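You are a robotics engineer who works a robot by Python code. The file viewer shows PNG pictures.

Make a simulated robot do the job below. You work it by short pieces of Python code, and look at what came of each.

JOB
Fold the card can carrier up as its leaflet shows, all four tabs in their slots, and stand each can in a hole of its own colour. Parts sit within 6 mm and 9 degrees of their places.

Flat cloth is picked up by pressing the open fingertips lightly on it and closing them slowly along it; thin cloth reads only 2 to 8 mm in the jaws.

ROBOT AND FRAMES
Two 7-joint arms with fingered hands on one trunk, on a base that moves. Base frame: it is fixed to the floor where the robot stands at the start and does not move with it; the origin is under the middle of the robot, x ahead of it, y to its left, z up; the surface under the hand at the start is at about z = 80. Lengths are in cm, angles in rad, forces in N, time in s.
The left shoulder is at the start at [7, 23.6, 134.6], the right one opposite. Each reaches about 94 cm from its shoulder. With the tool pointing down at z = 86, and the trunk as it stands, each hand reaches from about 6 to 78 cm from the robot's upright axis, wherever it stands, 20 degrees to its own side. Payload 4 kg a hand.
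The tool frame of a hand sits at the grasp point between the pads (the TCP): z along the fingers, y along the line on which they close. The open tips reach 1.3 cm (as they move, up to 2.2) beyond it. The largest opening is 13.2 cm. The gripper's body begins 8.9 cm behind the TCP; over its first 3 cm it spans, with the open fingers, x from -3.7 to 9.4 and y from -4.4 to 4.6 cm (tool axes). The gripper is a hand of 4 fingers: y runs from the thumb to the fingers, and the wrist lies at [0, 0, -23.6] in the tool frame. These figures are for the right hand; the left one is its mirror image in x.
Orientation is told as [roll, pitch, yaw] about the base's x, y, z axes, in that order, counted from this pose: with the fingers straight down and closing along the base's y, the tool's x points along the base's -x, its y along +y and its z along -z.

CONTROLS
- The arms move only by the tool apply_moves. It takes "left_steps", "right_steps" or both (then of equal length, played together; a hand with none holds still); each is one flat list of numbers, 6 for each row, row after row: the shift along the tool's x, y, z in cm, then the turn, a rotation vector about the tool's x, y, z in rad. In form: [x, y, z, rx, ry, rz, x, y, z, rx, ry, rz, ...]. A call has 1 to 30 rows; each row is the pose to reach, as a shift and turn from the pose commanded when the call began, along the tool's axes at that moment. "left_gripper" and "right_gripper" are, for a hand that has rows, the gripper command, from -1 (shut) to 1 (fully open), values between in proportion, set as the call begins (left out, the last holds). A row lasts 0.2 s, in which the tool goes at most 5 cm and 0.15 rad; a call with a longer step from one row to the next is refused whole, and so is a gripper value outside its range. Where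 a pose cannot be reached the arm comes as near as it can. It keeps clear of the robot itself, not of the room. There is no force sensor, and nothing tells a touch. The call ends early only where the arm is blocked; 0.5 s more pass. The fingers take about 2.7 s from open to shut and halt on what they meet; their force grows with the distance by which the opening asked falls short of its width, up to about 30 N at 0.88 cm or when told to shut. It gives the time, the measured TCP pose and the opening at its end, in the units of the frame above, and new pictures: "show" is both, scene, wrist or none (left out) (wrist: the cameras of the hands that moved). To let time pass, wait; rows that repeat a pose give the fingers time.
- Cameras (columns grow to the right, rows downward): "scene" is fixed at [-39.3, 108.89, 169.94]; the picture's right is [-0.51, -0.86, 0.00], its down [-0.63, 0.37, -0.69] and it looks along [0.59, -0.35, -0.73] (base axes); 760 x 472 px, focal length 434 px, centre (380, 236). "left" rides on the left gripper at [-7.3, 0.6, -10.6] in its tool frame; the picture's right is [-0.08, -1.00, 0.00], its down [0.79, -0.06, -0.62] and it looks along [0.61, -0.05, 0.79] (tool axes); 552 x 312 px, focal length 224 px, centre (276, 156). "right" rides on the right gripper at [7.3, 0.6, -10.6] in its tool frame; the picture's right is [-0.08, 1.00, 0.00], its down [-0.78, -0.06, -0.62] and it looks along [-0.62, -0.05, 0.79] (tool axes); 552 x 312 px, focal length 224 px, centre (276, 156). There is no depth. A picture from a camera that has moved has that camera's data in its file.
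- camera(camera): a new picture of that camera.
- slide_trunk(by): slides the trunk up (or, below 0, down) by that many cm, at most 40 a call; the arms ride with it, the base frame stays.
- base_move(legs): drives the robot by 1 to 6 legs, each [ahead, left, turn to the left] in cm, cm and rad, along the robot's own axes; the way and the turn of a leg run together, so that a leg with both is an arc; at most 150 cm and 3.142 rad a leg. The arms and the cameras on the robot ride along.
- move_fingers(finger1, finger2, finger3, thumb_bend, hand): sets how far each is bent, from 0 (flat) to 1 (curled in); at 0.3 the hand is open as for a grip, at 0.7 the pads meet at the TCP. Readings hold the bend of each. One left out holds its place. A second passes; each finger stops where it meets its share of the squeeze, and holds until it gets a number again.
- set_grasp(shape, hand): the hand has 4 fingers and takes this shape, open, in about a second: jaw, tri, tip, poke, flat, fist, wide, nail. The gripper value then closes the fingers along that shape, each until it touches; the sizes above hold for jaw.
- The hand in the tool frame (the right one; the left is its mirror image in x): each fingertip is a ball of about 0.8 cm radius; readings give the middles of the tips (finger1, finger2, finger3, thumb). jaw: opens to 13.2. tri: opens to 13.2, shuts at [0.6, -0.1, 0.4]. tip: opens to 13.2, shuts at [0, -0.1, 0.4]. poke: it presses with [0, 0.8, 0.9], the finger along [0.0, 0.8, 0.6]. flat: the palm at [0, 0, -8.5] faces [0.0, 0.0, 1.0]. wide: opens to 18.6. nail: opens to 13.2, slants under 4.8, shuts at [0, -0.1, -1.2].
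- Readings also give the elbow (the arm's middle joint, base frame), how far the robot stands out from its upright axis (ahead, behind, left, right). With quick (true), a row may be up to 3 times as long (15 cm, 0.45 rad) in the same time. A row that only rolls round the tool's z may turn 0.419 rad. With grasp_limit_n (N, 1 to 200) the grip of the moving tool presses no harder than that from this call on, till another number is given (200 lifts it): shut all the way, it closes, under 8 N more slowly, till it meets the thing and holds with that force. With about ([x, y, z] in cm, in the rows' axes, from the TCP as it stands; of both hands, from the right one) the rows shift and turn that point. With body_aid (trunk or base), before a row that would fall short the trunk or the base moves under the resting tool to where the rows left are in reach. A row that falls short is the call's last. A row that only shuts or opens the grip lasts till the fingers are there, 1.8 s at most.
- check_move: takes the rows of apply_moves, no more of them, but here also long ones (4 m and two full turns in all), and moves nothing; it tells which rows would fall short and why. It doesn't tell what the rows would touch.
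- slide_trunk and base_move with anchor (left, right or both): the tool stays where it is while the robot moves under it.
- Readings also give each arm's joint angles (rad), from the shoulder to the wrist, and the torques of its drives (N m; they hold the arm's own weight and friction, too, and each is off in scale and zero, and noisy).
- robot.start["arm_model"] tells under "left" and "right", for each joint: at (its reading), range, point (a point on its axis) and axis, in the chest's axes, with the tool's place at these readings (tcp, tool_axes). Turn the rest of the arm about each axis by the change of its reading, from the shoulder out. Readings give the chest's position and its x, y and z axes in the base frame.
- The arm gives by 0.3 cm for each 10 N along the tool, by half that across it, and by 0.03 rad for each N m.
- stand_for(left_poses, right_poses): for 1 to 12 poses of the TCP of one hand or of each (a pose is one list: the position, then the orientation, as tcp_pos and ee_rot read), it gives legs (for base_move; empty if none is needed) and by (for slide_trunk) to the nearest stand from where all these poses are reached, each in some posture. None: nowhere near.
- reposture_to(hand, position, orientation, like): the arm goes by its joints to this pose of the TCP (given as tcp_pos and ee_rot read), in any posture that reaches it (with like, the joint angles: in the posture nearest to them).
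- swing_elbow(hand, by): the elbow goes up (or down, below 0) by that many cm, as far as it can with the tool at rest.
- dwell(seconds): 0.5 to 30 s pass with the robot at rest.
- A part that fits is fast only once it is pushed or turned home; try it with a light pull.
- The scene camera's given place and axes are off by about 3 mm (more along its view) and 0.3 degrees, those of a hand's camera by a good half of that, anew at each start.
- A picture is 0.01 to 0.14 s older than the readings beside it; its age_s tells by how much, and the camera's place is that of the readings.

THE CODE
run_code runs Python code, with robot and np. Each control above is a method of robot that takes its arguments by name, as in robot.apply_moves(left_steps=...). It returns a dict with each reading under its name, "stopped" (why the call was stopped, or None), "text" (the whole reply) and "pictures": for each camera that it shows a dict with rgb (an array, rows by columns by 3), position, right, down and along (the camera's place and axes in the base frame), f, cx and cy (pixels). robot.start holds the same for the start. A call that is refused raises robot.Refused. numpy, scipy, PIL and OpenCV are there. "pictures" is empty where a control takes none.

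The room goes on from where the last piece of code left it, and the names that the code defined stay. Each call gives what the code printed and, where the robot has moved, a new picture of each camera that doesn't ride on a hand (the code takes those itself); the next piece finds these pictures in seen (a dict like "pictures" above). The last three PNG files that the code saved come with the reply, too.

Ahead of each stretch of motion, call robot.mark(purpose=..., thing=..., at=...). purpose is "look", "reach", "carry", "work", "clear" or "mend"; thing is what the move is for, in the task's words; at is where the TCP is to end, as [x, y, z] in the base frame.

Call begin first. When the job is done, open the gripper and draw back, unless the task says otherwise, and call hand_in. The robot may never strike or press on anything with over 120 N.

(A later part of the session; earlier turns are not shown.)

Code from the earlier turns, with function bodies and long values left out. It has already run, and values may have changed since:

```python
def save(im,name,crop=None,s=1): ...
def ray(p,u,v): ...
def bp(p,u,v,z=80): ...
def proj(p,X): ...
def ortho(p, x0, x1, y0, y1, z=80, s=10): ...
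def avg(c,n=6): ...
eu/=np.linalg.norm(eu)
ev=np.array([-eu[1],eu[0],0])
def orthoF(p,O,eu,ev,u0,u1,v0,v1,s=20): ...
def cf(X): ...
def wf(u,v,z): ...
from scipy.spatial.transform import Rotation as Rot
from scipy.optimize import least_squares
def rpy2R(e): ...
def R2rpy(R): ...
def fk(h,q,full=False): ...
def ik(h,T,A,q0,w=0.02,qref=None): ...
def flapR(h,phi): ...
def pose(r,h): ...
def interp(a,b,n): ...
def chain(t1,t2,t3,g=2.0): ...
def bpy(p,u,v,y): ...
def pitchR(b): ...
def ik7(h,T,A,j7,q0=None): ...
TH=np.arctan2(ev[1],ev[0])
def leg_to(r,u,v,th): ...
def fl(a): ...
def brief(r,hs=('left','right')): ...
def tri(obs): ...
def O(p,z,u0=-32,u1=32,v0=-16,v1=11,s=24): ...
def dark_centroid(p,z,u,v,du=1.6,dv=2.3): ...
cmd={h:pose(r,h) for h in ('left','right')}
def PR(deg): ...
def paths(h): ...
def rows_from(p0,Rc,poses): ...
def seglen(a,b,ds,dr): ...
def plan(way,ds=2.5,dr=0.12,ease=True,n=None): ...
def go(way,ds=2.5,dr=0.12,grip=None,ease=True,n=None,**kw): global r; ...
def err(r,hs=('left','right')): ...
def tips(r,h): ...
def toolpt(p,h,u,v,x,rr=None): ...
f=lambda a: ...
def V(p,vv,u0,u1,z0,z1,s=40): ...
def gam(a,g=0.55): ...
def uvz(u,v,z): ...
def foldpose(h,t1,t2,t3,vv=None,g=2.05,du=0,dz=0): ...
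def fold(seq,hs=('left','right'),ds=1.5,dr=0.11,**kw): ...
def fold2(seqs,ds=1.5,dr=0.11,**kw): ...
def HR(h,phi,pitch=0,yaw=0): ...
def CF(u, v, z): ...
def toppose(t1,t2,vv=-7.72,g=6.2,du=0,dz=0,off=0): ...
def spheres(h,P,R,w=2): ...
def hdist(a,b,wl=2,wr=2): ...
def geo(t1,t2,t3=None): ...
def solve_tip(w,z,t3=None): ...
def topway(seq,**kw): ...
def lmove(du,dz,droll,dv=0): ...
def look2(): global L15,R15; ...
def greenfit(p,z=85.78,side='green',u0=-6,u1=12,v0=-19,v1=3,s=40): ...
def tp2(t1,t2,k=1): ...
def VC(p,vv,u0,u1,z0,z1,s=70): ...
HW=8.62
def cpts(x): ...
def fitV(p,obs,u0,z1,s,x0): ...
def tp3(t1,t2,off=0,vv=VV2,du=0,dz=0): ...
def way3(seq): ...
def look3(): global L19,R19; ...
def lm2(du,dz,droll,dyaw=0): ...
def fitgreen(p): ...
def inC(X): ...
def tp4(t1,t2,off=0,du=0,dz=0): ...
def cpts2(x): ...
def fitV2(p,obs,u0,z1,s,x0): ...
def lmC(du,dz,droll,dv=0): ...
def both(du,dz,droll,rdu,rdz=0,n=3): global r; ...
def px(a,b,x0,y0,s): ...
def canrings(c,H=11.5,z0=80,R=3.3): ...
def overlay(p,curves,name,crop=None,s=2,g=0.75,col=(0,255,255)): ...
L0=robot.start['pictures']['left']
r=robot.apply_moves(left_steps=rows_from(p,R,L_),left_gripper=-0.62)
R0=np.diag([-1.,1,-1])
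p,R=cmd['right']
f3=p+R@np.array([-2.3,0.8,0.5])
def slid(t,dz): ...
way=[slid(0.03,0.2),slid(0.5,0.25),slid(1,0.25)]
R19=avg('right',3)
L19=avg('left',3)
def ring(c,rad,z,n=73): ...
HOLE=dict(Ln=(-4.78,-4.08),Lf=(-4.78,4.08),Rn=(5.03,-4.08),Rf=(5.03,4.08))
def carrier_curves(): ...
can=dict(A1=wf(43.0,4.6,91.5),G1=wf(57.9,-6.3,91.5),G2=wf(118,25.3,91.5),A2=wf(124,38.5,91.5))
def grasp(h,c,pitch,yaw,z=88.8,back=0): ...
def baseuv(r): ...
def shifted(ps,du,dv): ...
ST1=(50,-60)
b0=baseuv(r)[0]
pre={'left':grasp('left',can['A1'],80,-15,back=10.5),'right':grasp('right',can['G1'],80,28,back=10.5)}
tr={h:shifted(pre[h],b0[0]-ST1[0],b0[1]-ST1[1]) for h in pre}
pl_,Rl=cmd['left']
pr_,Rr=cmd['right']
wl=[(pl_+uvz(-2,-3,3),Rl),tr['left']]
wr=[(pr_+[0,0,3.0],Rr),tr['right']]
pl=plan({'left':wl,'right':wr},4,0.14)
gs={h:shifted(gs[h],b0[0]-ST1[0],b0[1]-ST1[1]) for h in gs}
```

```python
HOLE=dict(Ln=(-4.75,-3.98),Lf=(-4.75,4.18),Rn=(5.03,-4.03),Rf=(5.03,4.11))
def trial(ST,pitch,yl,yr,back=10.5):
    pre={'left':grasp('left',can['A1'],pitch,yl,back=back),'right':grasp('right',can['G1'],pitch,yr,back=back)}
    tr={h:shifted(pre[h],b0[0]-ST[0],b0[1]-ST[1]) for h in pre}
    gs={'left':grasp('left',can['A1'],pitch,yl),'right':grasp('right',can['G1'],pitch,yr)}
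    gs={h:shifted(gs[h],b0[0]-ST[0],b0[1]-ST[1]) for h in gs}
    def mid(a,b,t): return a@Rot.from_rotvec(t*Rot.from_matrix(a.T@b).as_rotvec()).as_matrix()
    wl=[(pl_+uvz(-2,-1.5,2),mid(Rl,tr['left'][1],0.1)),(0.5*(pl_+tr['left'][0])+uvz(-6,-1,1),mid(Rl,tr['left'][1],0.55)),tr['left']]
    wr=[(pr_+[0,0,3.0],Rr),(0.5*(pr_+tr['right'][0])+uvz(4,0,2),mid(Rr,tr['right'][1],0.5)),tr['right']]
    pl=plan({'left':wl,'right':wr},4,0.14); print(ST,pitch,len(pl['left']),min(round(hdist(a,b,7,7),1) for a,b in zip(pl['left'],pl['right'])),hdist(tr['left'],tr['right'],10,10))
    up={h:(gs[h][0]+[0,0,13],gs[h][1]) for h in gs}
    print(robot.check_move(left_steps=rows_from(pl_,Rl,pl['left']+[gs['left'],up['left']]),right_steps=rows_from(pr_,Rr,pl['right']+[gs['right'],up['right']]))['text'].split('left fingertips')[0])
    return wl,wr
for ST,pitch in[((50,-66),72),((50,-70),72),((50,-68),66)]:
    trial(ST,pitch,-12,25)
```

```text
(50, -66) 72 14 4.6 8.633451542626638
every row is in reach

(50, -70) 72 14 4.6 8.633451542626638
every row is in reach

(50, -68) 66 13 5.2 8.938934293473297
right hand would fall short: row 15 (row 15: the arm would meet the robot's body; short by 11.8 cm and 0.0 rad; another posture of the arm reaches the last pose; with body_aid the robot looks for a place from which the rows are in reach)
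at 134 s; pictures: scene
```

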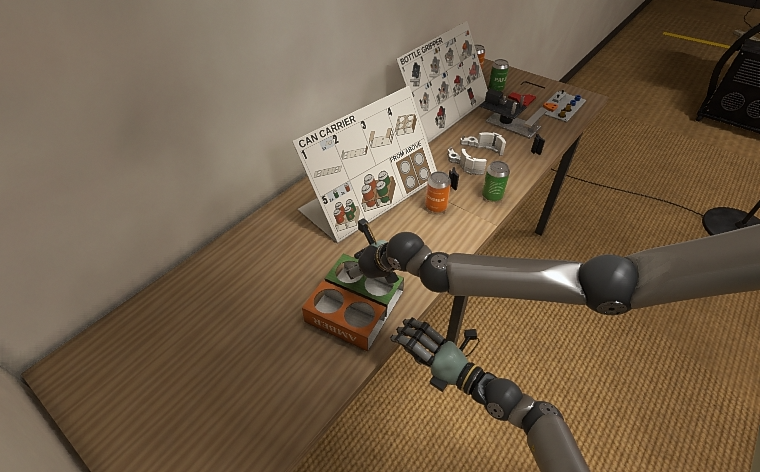

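```python
ST1=(50,-69); PIT=72; YL,YR=-12,25
wl,wr=trial(ST1,PIT,YL,YR)
pl=plan({'left':wl,'right':wr},4,0.14)
def tclear(h,ps,w):
    c,rad=spheres(h,*ps,w); q=np.array([cf(x) for x in c])
    d=np.hypot(np.maximum(0,-13.75-q[:,1]),np.maximum(0,q[:,2]-80))-rad
    return round(d.min(),1)
print([tclear('left',a,min(10.5,2.5+i)) for i,a in enumerate(pl['left'])])
print([np.round(cf(a[0]),1).tolist() for a in pl['right'][:5]])
def play(pl,i0=0,i1=None,grip=None,**kw):
    global r
    a={h+'_steps':rows_from(*cmd[h],pl[h][i0:i1]) for h in pl}
    if grip: a.update({h+'_gripper':float(g) for h,g in grip.items()})
    r=robot.apply_moves(**a,**kw)
    if r['stopped']: print('STOPPED',r['stopped']); print(r['text'])
    else:
        for h in pl: cmd[h]=pl[h][i0:i1][-1]
    return not r['stopped']
def drive(u,v,th=None):
    global r
    x0,y0,a0=r['robot x, y, heading']
    r=robot.base_move(legs=[leg_to(r,u,v,TH if th is None else th)])
    for h in('left','right'): cmd[h]=pose(r,h)
    print('stopped',r['stopped'],baseuv(r))
robot.mark(purpose='clear',thing='can carrier',at=[float(x) for x in wr[0][0]])
go({'left':wl[:1],'right':wr[:1]},n=2)
robot.mark(purpose='reach',thing='near orange can and near green can',at=[float(x) for x in grasp('left',can['A1'],PIT,YL,back=10.5)[0]])
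go({'left':wl[1:],'right':wr[1:]},4,0.14,grip={'left':0.6,'right':0.6}); brief(r)
```

```text
(50, -69) 72 14 4.6 8.63345154262663
every row is in reach

[np.float64(4.3), np.float64(5.6), np.float64(5.8), np.float64(6.1), np.float64(6.6), np.float64(7.3), np.float64(8.2), np.float64(9.3), np.float64(10.5), np.float64(12.1), np.float64(13.6), np.float64(15.2), np.float64(16.5), np.float64(16.7)]
[[5.5, 3.0, 89.2], [5.7, 2.6, 91.2], [6.7, 0.9, 91.9], [7.7, -0.8, 92.7], [8.7, -2.5, 93.4]]
t 138.5 stopped None
left uvz [-8.2  -6.21 98.69] w 10.43 q [0.785, -0.175, -0.407, 1.138, 1.183, -1.676, 0.63] tq [19.92, -4.46, 0.02, 7.81, -0.08, 0.28, 0.13] elb [-16.45 -43.84 112.68]
right uvz [  9.1  -17.1   98.92] w 10.54 q [0.382, -0.079, -0.288, 1.791, 0.258, -1.873, 1.203] tq [16.66, -1.32, 0.97, 7.29, -0.02, 0.58, 0.12] elb [ 19.96 -54.13 103.38]
at 139 s; pictures: scene
```

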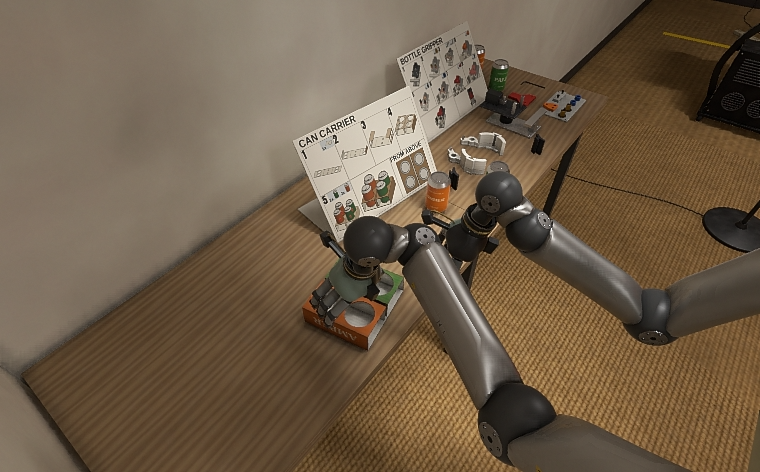

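```python
La=avg('left',4); Ra=avg('right',4)
overlay(La,carrier_curves(),'o.png',None,2.5,0.8)
drive(*ST1); brief(r)
Lb=avg('left',4); Rb=avg('right',4)
overlay(Lb,canrings(can['A1'])+canrings(can['G1']),'l.png',None,2.5,0.8)
overlay(Rb,canrings(can['A1'])+canrings(can['G1']),'r.png',None,2.5,0.8)
```

```text
stopped None (array([ 50.92, -68.92]), 0.361)
t 142.0 stopped None
left uvz [43.11  1.36 98.65] w 10.43 q [0.784, -0.173, -0.41, 1.141, 1.185, -1.679, 0.63] tq [20.36, -4.84, 0.26, 7.68, -0.1, 0.29, 0.14] elb [ 34.64 -36.12 112.3 ]
right uvz [60.26 -9.45 98.88] w 10.54 q [0.382, -0.079, -0.286, 1.791, 0.258, -1.873, 1.203] tq [16.63, -1.23, 0.9, 7.64, -0.04, 0.56, 0.1] elb [ 70.98 -46.69 103.59]
at 142 s; pictures: scene, o.png, l.png, r.png
```

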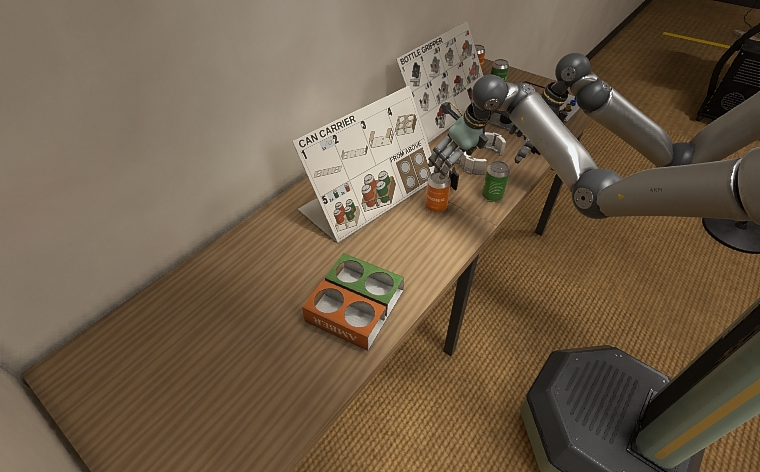

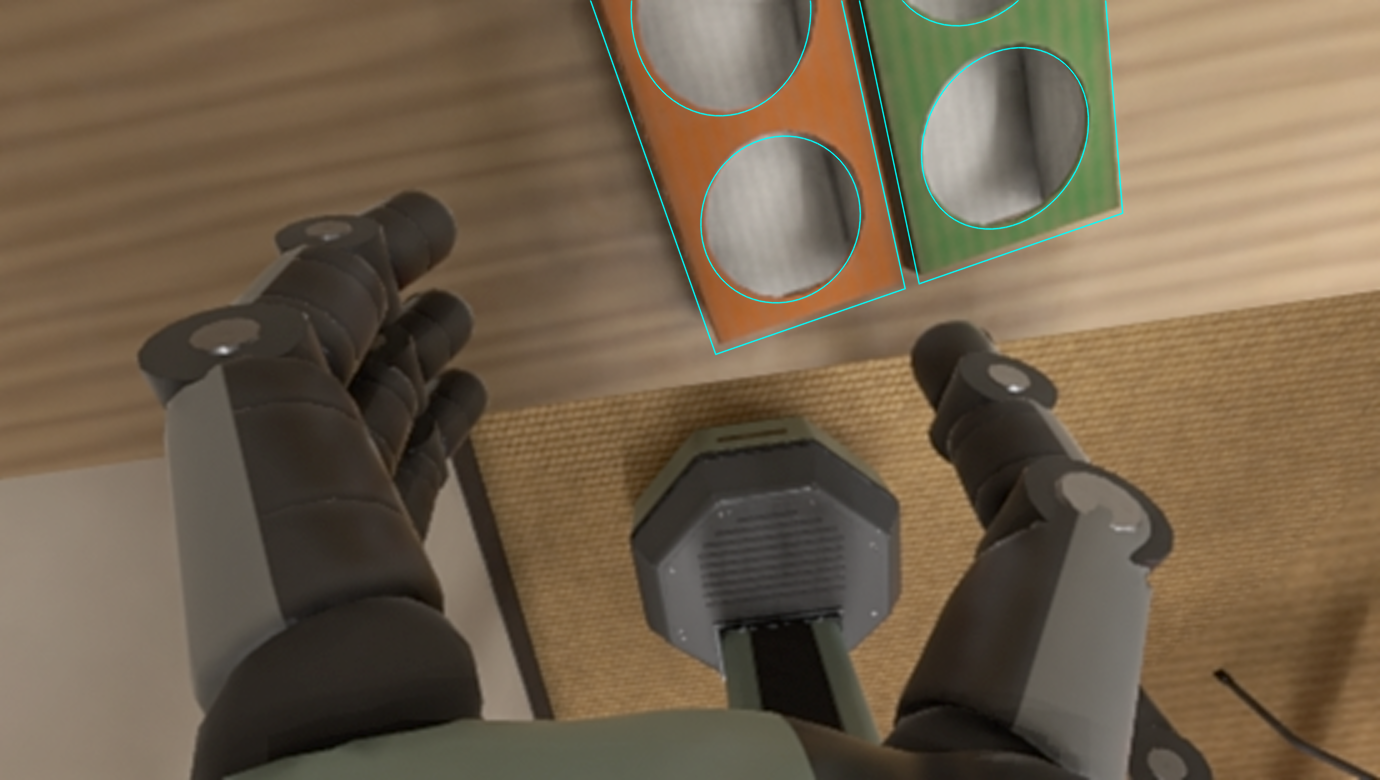

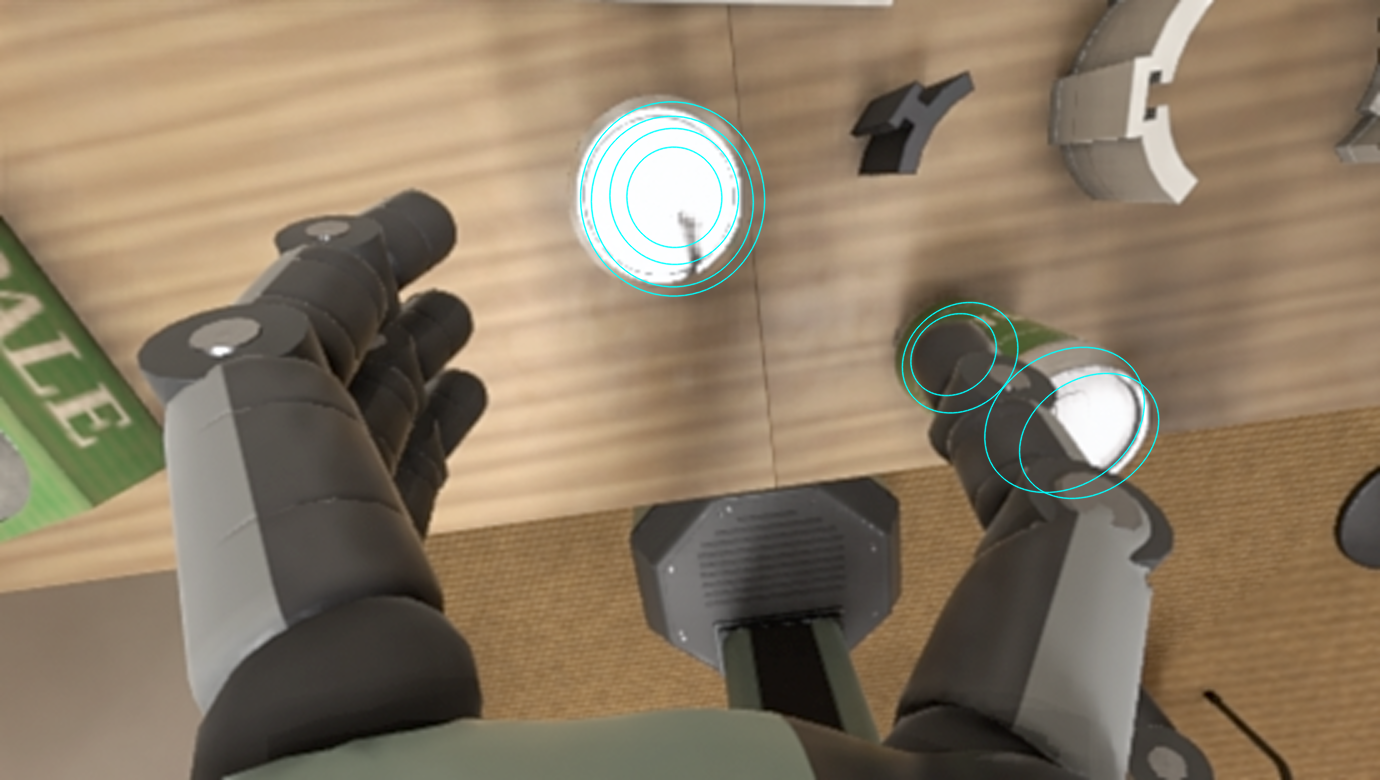

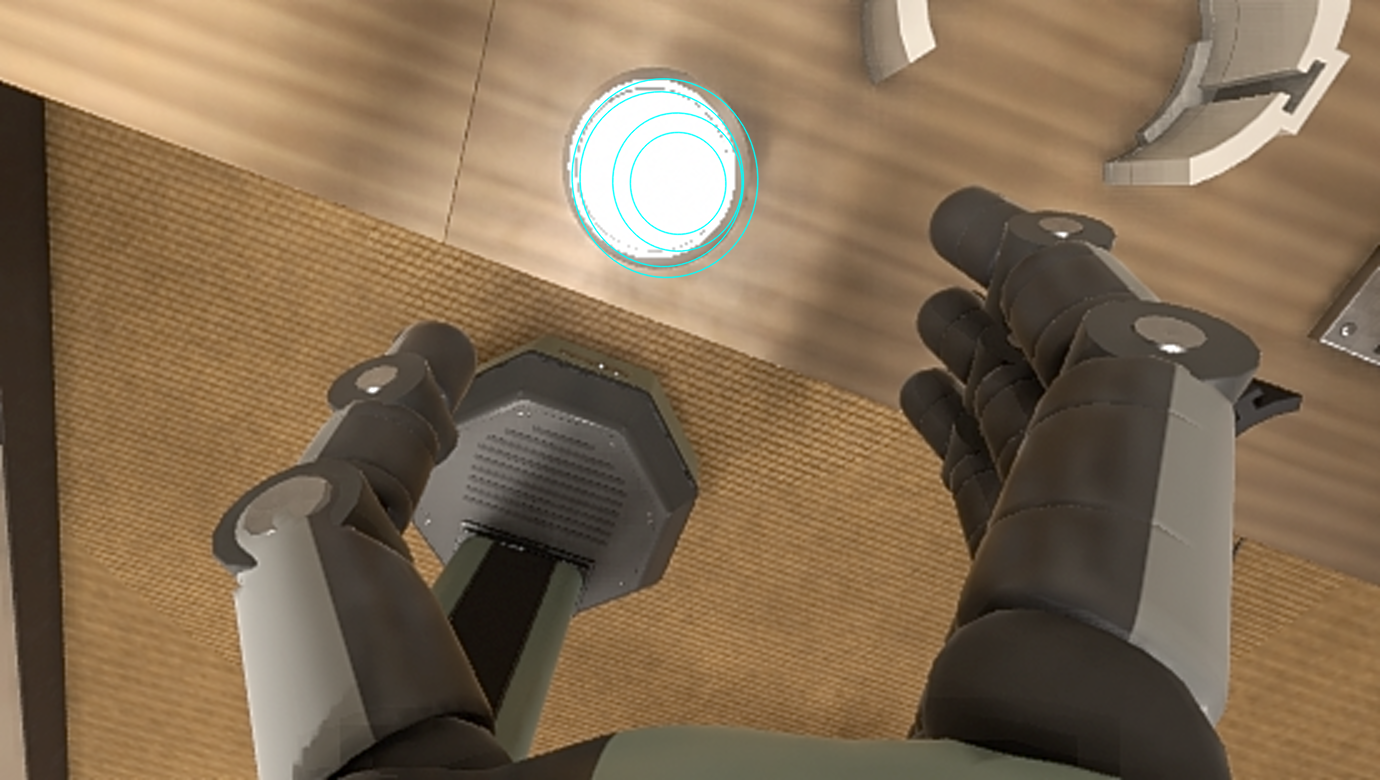

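```python
can['A1']=bp(Lb,*px(659,194,0,0,2.5),z=91.5); can['G1']=bp(Rb,*px(652,168,0,0,2.5),z=91.5)
print(cf(can['A1']),cf(can['G1']),cf(bp(Lb,*px(1082,422,0,0,2.5),z=91.5)))
G={'left':('A1',YL),'right':('G1',YR)}
way={h:[grasp(h,can[k],PIT,y,back=6.0),grasp(h,can[k],PIT,y)] for h,(k,y) in G.items()}
robot.mark(purpose='reach',thing='near orange can and near green can',at=[float(x) for x in way['left'][-1][0]])
go(way,2.2); err(r)
Lc=avg('left',2); Rc=avg('right',2)
overlay(Lc,canrings(can['A1'])[:2],'l.png',None,2,0.8)
overlay(Rc,canrings(can['G1'])[:2],'r.png',None,2,0.8)
```

```text
[42.62  5.01 91.5 ] [57.47 -5.97 91.5 ] [57.59 -5.56 91.5 ]
left uvz [43.18  5.36 91.56] dev [0.58 0.48 2.76] rot(u,v,z) deg [ 0.85 -5.95  0.67] w 10.6 tq [-7.63, 7.62, -0.59, -9.74, 0.52, -2.94, -1.34]
right uvz [57.51 -6.25 88.69] dev [-0.02 -0.16 -0.11] rot(u,v,z) deg [-0.01 -0.    0.15] w 10.54 tq [17.68, -2.83, 0.26, 8.28, -0.09, 0.58, 0.09]
at 146 s; pictures: scene, l.png, r.png
```

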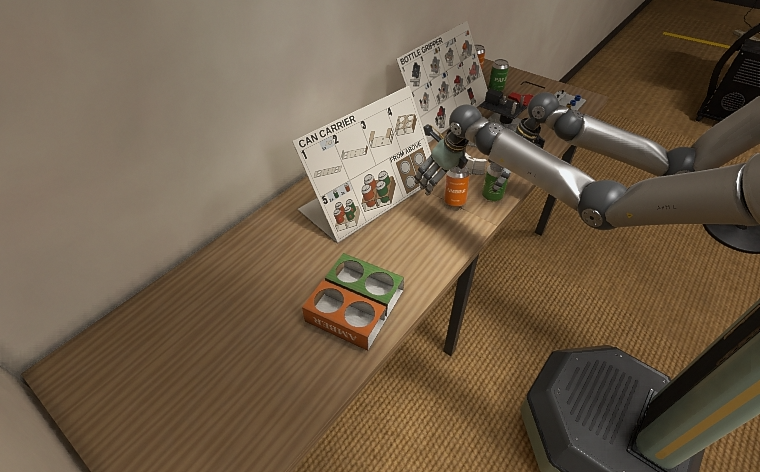

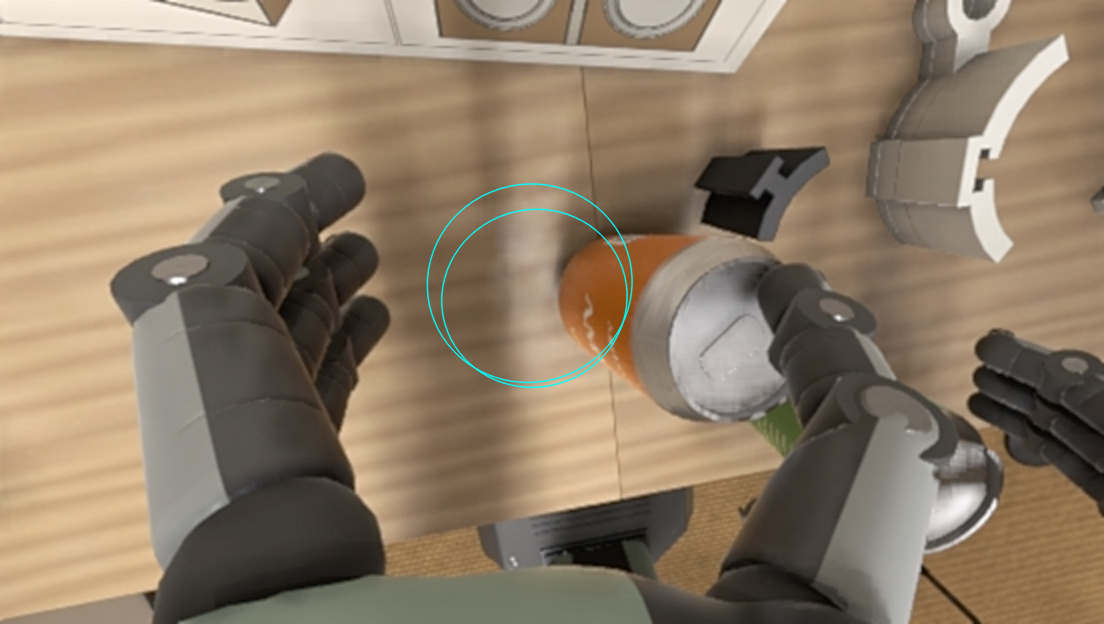

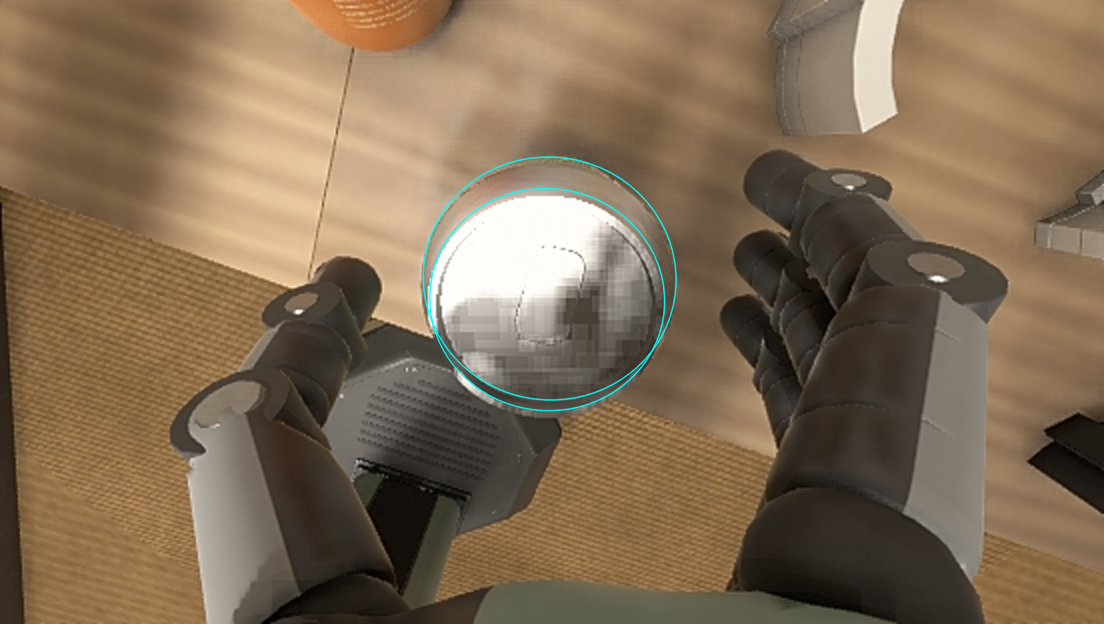

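```python
Lc=avg('left',4); S=avg('scene',6)
print(r['text'])
c1=bp(Lc,*px(735,340,0,0,2),z=91.5); print(cf(c1)); print(tips(r,'left'))
overlay(Lc,canrings(c1),'l.png',(250,60,460,250),5,0.8)
overlay(S,canrings(c1),'s1.png',(400,120,540,230),9)
```

```text
time_s: 145.8
left_tcp_pos: [36.81, 45.24, 91.56]
left_ee_rot: [-0.105, -0.348, 0.201]
left_grip_width: 10.6
left_shape: jaw
left_bend: [0.38, 0.38, 0.38, 0.37]
left_fingertips: [[-2.31, 6.09, 0.56], [0.02, 6.11, 0.53], [2.27, 6.13, 0.54], [0.02, -7.16, 0.16]]
left_joint angles: [0.71, -0.19, -0.038, 1.014, 0.021, -1.393, 1.504]
left_joint torques: [-7.63, 7.62, -0.59, -9.74, 0.52, -2.94, -1.34]
left_elbow: [-6.39, 38.2, 110.79]
right_tcp_pos: [31.07, 27.71, 88.69]
right_ee_rot: [0.0, 0.314, -2.338]
right_grip_width: 10.54
right_shape: jaw
right_bend: [0.39, 0.38, 0.38, 0.38]
right_fingertips: [[2.25, 6.03, 0.6], [-0.04, 6.12, 0.61], [-2.36, 6.01, 0.55], [0.02, -6.27, 0.41]]
right_joint angles: [0.377, -0.161, -0.246, 1.461, 0.25, -1.557, 1.157]
right_joint torques: [17.68, -2.83, 0.26, 8.28, -0.09, 0.58, 0.09]
right_elbow: [-2.97, 3.03, 103.88]
left joints allow a turn about the tool's z of: [6.283, -1.396]
right joints allow a turn about the tool's z of: [0.349, -6.283]
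trunk travel left (down, up): [-82.5, 11.5]
robot x, y, heading: [-29.82, 11.52, 0.361]
stands out: [80.2, 28.8, 30.2, 30.3]
chest position: [-30.19, 11.29, 134.73]
chest axes: [[0.9352, 0.354, 0.0012], [-0.354, 0.9352, 0.0011], [-0.0007, -0.0014, 1.0]]
[48.71  2.77 91.5 ]
[[37.68  8.88 91.22]
 [37.3   6.72 90.46]
 [36.94  4.64 89.68]
 [50.18  3.98 92.11]]
at 146 s; pictures: l.png, s1.png
```

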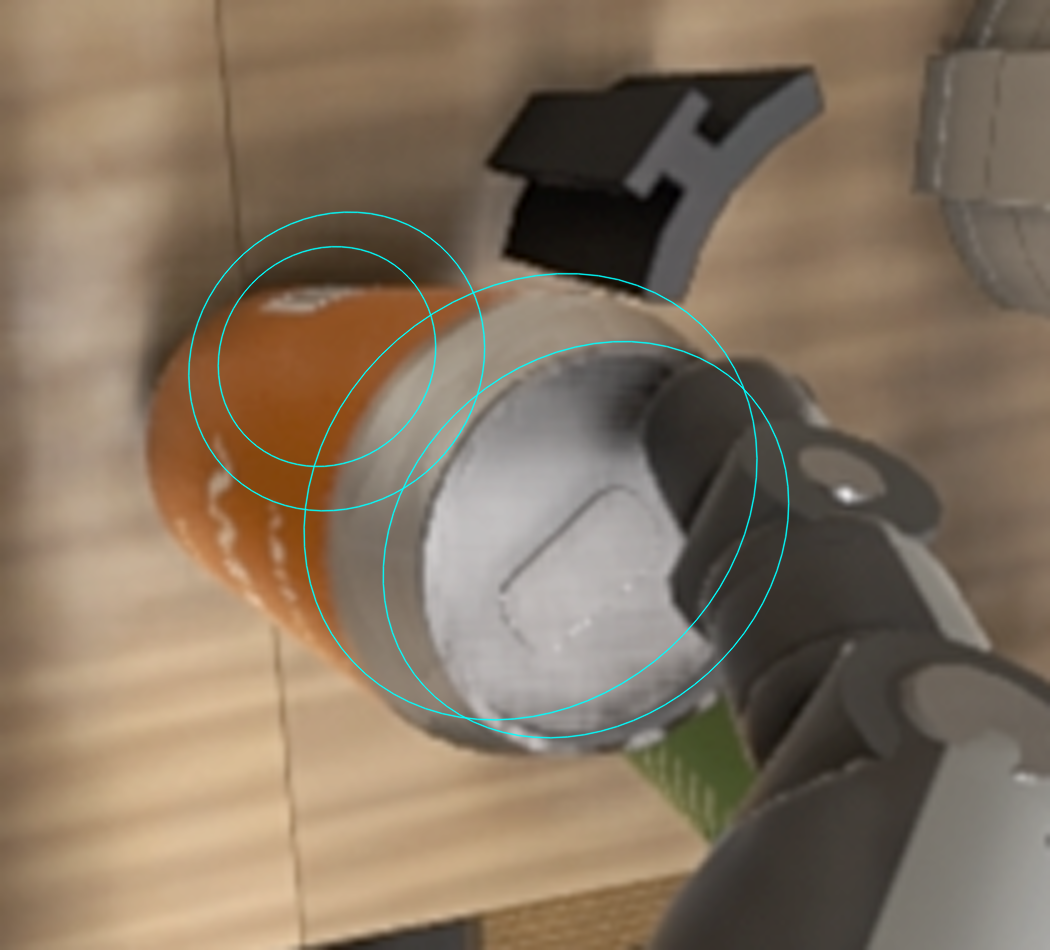

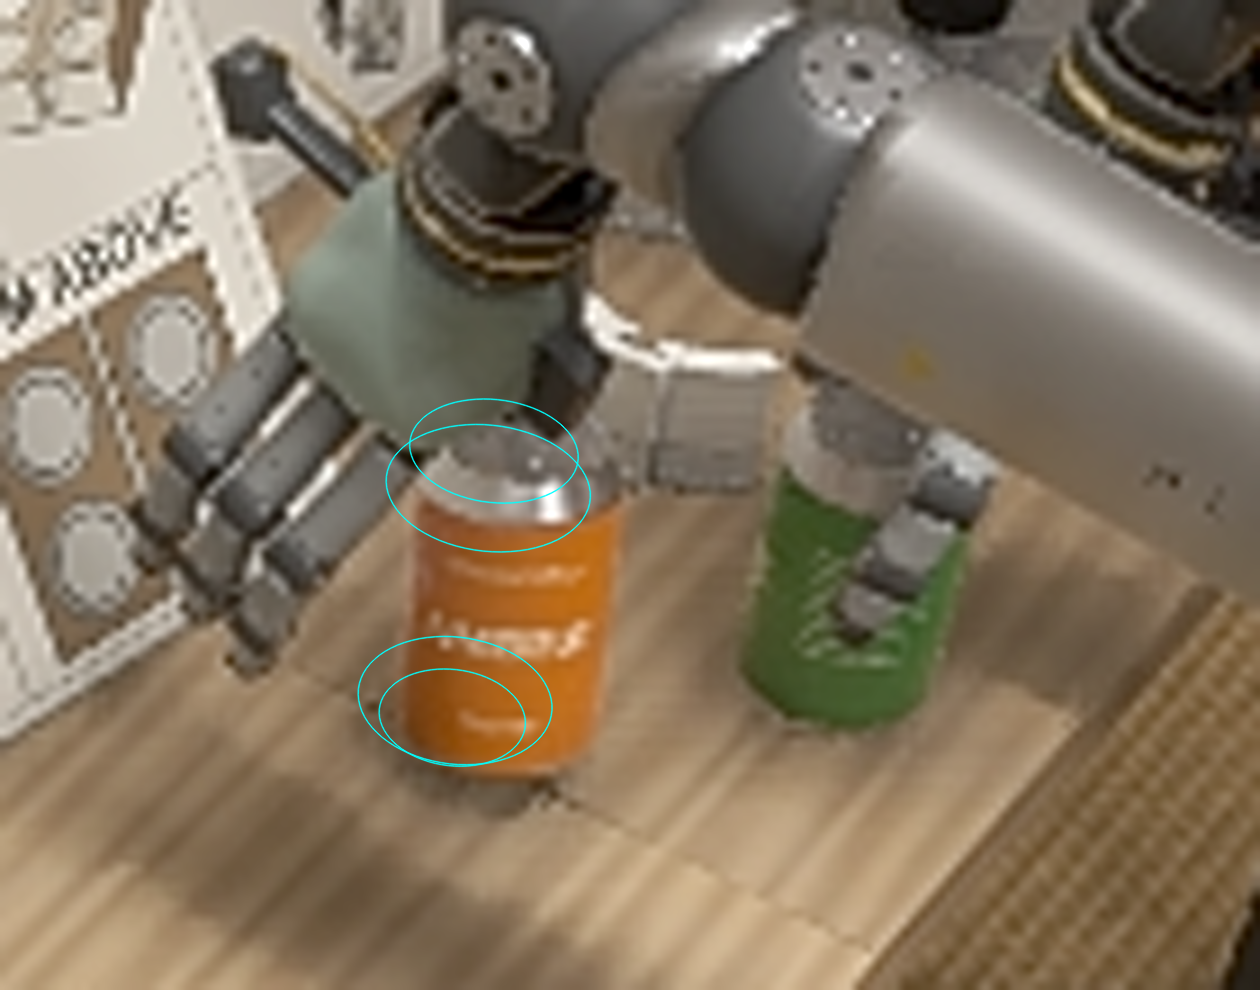

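```python
PROF=dict(rim=(2.72,11.5),sh=(3.3,10.15),lb=(3.3,0.9),ft=(2.5,0.0))
def canframe(x):
    return wf(*x[:3]), Rot.from_rotvec(np.radians(-x[4])*eu+np.radians(x[3])*ev).as_matrix()   # x[3]: top leans to +u, x[4]: top leans to +v
def cring(x,k,n=181):
    B,Rm=canframe(x); a=np.linspace(0,2*np.pi,n); rr,z=PROF[k]
    return B+np.c_[rr*np.cos(a),rr*np.sin(a),np.full(n,z)]@Rm.T
def seg_d(q,P):
    A=P[:-1];D=P[1:]-A; t=np.clip(((q-A)*D).sum(1)/((D*D).sum(1)+1e-9),0,1); return np.linalg.norm(A+t[:,None]*D-q,axis=1).min()
def fitcan(obs,x0,prior=(0,0,0,0,0)):
    def f(x):
        B,Rm=canframe(x); out=[]
        for p,k,pts,wt in obs:
            if k=='side':
                for q in pts:
                    d=ray(p,*q); n=np.cross(d,Rm[:,2]); n/=np.linalg.norm(n); v=B+5*Rm[:,2]-p['position']
                    out.append(wt*(abs(v@n)-3.3)*p['f']/np.linalg.norm(v))
            else:
                P=proj(p,cring(x,k)); out+=[wt*seg_d(np.array(q),P) for q in pts]
        return np.r_[out,(x-np.array(x0))*np.array(prior)]
    so=least_squares(f,x0,diff_step=None); x=so.x; B,Rm=canframe(x)
    print('can',np.round(x,2),'top',cf(B+11.5*Rm[:,2]),'tilt',round(np.degrees(np.arccos(Rm[2,2])),1),'lowest',round(cring(x,'ft')[:,2].min(),2),'rms',round(np.sqrt(np.mean(so.fun**2)),2)); return x
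def P_(pts,x0,y0,s): return [px(a,b,x0,y0,s) for a,b in pts]
obs=[(Lc,'rim',P_([(420,560),(438,470),(498,393),(600,347),(440,678),(497,737),(560,752),(640,742)],250,60,5),1),
     (Lc,'sh',P_([(330,560),(345,445),(400,365),(510,295),(340,650)],250,60,5),1),
     (Lc,'lb',P_([(147,450),(165,375),(230,305),(180,535)],250,60,5),1),
     (Lc,'side',P_([(400,288),(280,630)],250,60,5),1),
     (S,'side',P_([(412,550),(403,700),(622,540),(600,720)],400,120,9),0.7),
     (S,'lb',P_([(500,778)],400,120,9),0.7),(S,'sh',P_([(530,525)],400,120,9),0.7),
     (Rc,'lb',P_([(380,51),(330,40),(430,33)],0,0,2),1)]
xc=fitcan(obs,[47.5,1,80.4,8,8])
cs=[cring(xc,k) for k in PROF]
overlay(Lc,cs,'l.png',(250,60,460,250),5,0.8); overlay(S,cs,'s1.png',(400,120,540,230),9); overlay(Rc,cs,'r.png',(100,0,300,80),5,0.8)
```

```text
can [47.27  1.08 80.29  8.56  8.09] top [48.98  2.7  91.55] tilt 11.8 lowest 79.78 rms 1.11
at 146 s; pictures: l.png, s1.png, r.png
```

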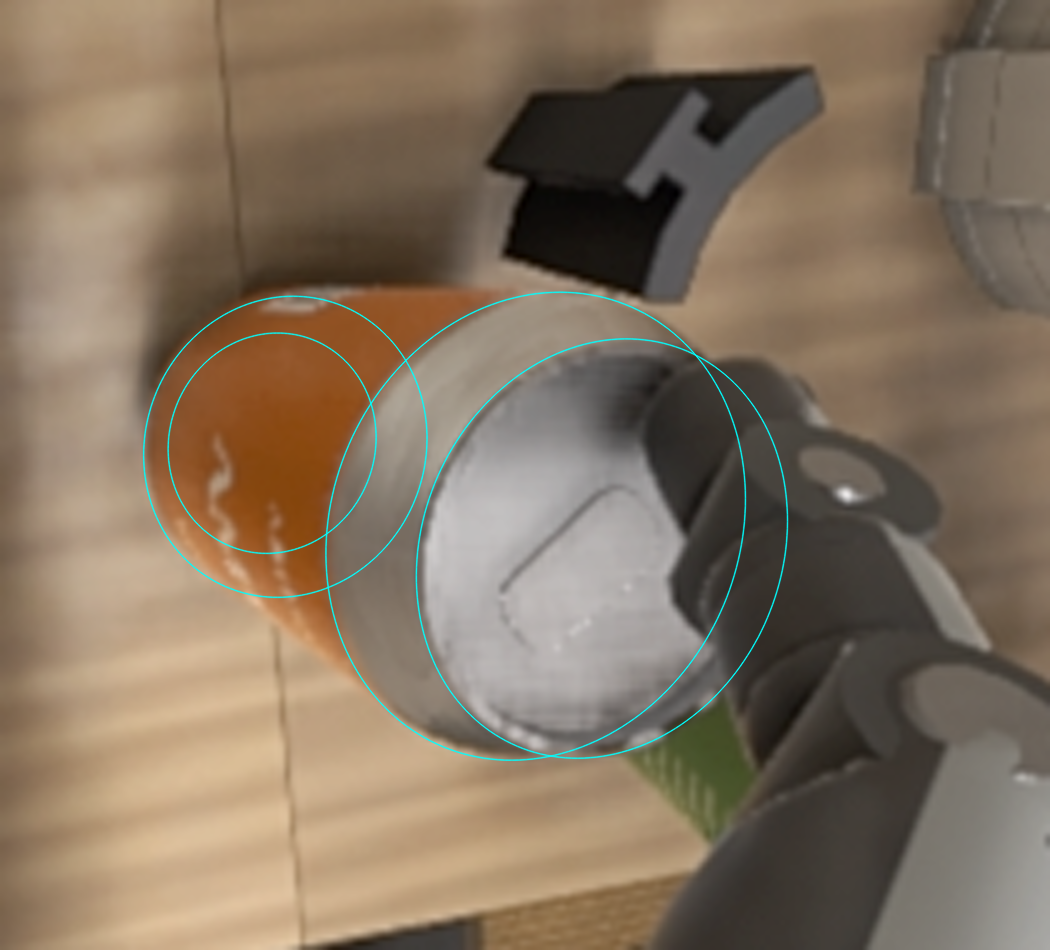

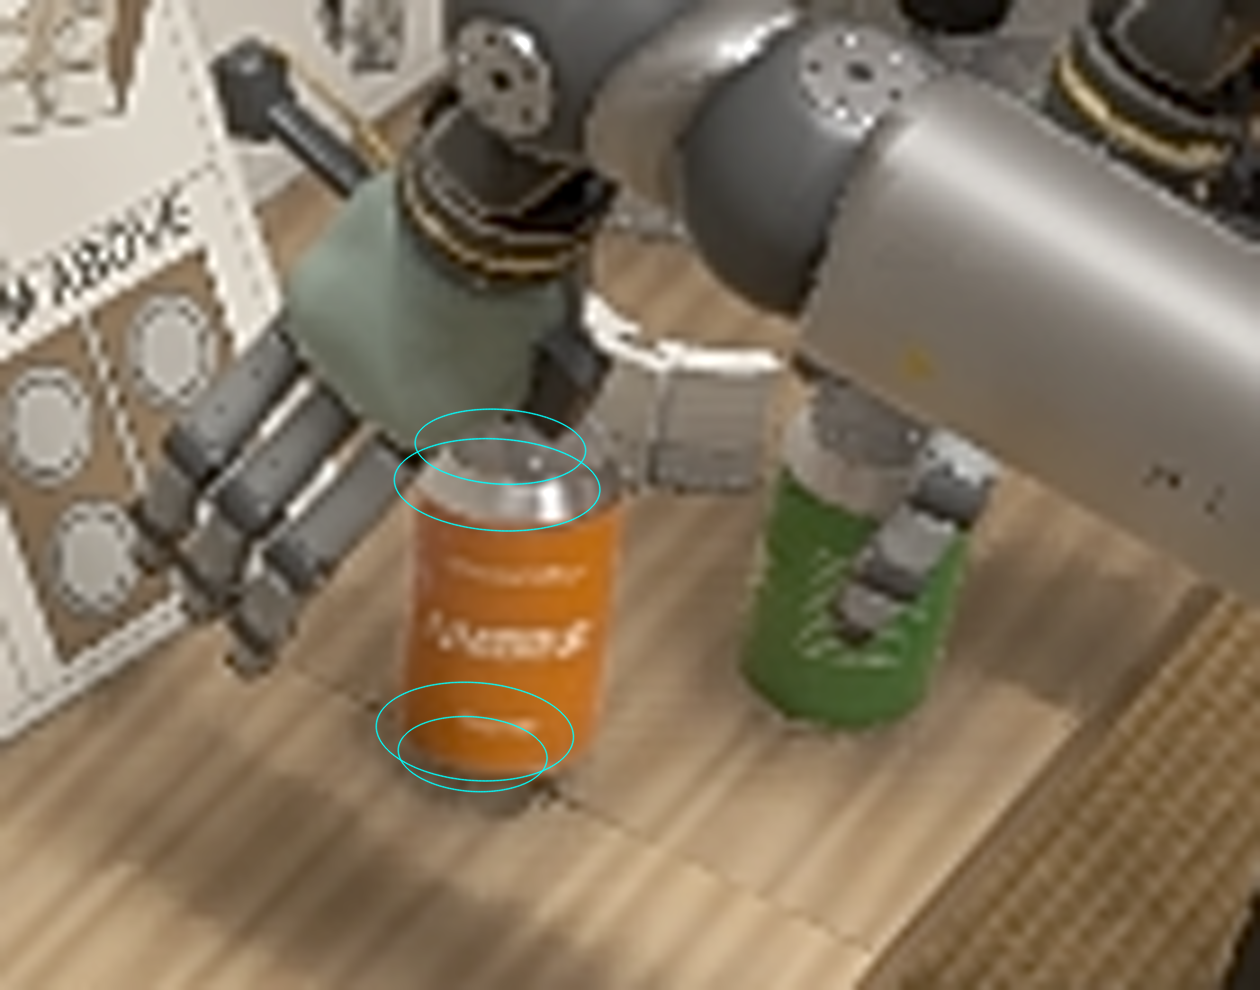

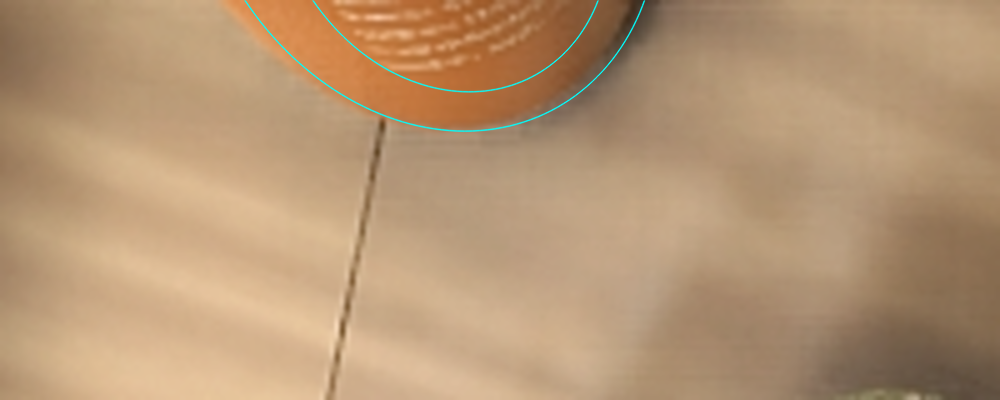

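```python
p,R=cmd['left']
L_=[(p+uvz(-0.3,-1.3,3.6)*t,R) for t in(0.15,0.32,0.5,0.66,0.8,0.92,1.0)]+[(p+uvz(-0.3,-1.3,z),R) for z in(4.0,4.7,5.4)]
robot.mark(purpose='mend',thing='near orange can (tilted under the thumb)',at=[float(x) for x in L_[-1][0]])
play({'left':L_,'right':[cmd['right']]*len(L_)},grip={'right':-1},grasp_limit_n=25); err(r); brief(r); print(r['right_fingertips'])
Lc=avg('left',4); Rc=avg('right',4)
save(gam(Lc['rgb'],0.8),'l.png',s=2.5); overlay(Rc,canrings(can['G1'])[:2],'r.png',None,2,0.8)
```

```text
left uvz [42.28  3.51 94.27] dev [-0.02 -0.07  0.07] rot(u,v,z) deg [ 0.15 -0.09 -0.03] w 10.49 tq [19.35, -4.62, -0.49, 8.35, 0.07, 0.46, 0.09]
right uvz [57.36 -6.05 88.61] dev [-0.16  0.05 -0.19] rot(u,v,z) deg [-0.19 -0.03  0.11] w 5.37 tq [17.05, -2.18, 0.88, 8.18, -0.09, 0.52, 0.08]
t 149.1 stopped None
left uvz [42.28  3.51 94.27] w 10.49 q [0.67, -0.143, -0.192, 1.182, 0.087, -1.545, 1.517] tq [19.35, -4.62, -0.49, 8.35, 0.07, 0.46, 0.09] elb [ 32.95 -38.57 109.39]
right uvz [57.36 -6.05 88.61] w 5.37 q [0.367, -0.155, -0.253, 1.484, 0.253, -1.566, 1.159] tq [17.05, -2.18, 0.88, 8.18, -0.09, 0.52, 0.08] elb [ 68.43 -47.09 103.6 ]
[[2.36, 2.57, 0.48], [-0.01, 3.71, 0.55], [-2.32, 3.29, 0.49], [0.01, -3.89, 0.31]]
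at 149 s; pictures: scene, l.png, r.png
```

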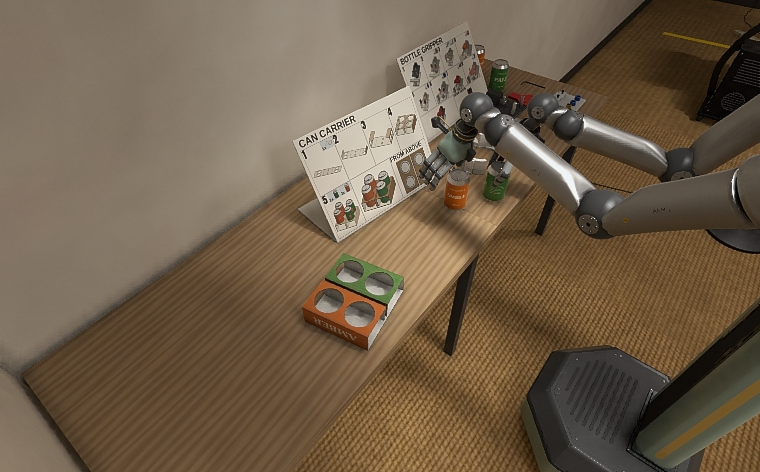

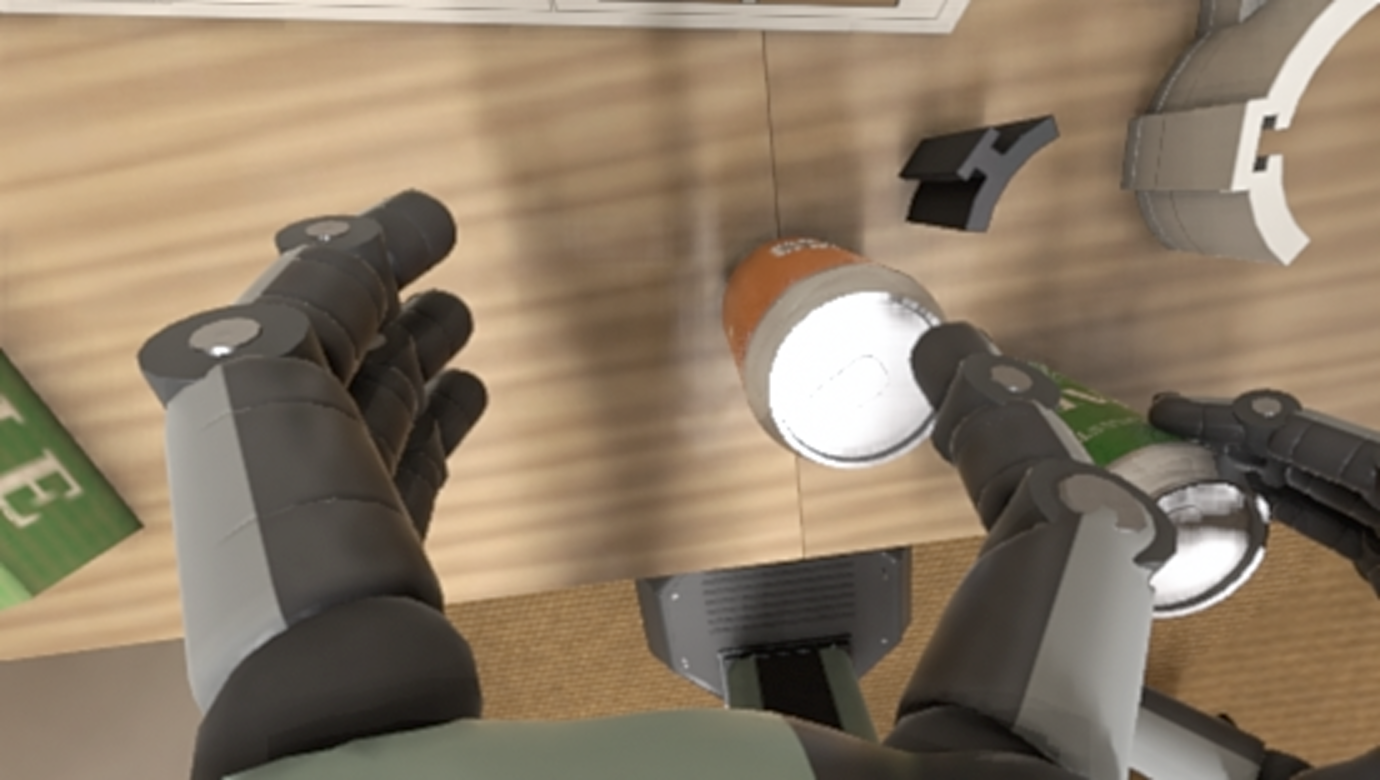

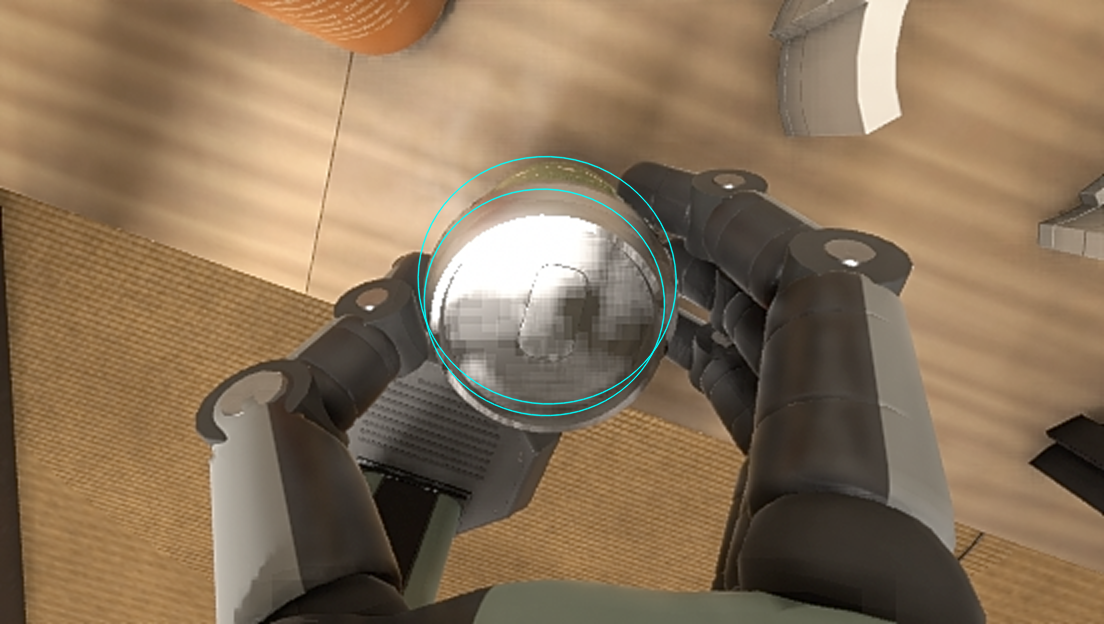

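```python
c=bp(Lc,*px(858,378,0,0,2.5),z=91.5); print(cf(c))
can['A1']=c+uvz(-0.05,-0.4,0)
pr_,Rr=cmd['right']; gl=grasp('left',can['A1'],PIT,YL,back=6.0); pl_,Rl=cmd['left']
wr=[(pr_+[0,0,2.5],Rr),(pr_+uvz(8,3,8.2),Rr)]; wl=[(pl_+0.15*(gl[0]-pl_),Rl),gl]
print(hdist(grasp('left',can['A1'],PIT,YL),wr[-1],10,6.6),hdist(gl,wr[-1],10,6.6))
robot.mark(purpose='carry',thing='near green can (left hand centres over the orange can)',at=[float(x) for x in wr[-1][0]])
go({'left':wl,'right':wr},2.5); err(r); brief(r); print(r['right_fingertips'])
Lc=avg('left',3); Rc=avg('right',3)
overlay(Lc,canrings(can['A1'])[:2],'l.png',None,2.5,0.8); save(gam(Rc['rgb'],0.8),'r.png',s=2)
```

```text
[46.92  1.44 91.5 ]
5.675835185785624 3.7538597379287797
left uvz [46.45 -0.97 94.62] dev [ 0.   -0.07  0.11] rot(u,v,z) deg [ 0.15 -0.09  0.09] w 10.49 tq [18.24, -5.93, 0.42, 8.1, 0.05, 0.43, 0.1]
right uvz [65.55 -3.01 97.  ] dev [0.03 0.09 0.  ] rot(u,v,z) deg [-0.14 -0.    0.11] w 5.36 tq [20.4, 0.34, -0.38, 9.7, -0.02, 0.8, 0.14]
t 151.2 stopped None
left uvz [46.45 -0.97 94.62] w 10.49 q [0.571, -0.147, -0.325, 1.351, 0.145, -1.62, 1.581] tq [18.24, -5.93, 0.42, 8.1, 0.05, 0.43, 0.1] elb [ 33.55 -41.29 107.3 ]
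right uvz [65.55 -3.01 97.  ] w 5.36 q [0.497, -0.112, -0.089, 1.557, 0.222, -1.768, 1.04] tq [20.4, 0.34, -0.38, 9.7, -0.02, 0.8, 0.14] elb [ 70.35 -43.17 105.82]
[[2.36, 2.57, 0.48], [-0.01, 3.71, 0.55], [-2.32, 3.29, 0.49], [0.01, -3.89, 0.31]]
at 151 s; pictures: scene, l.png, r.png
```

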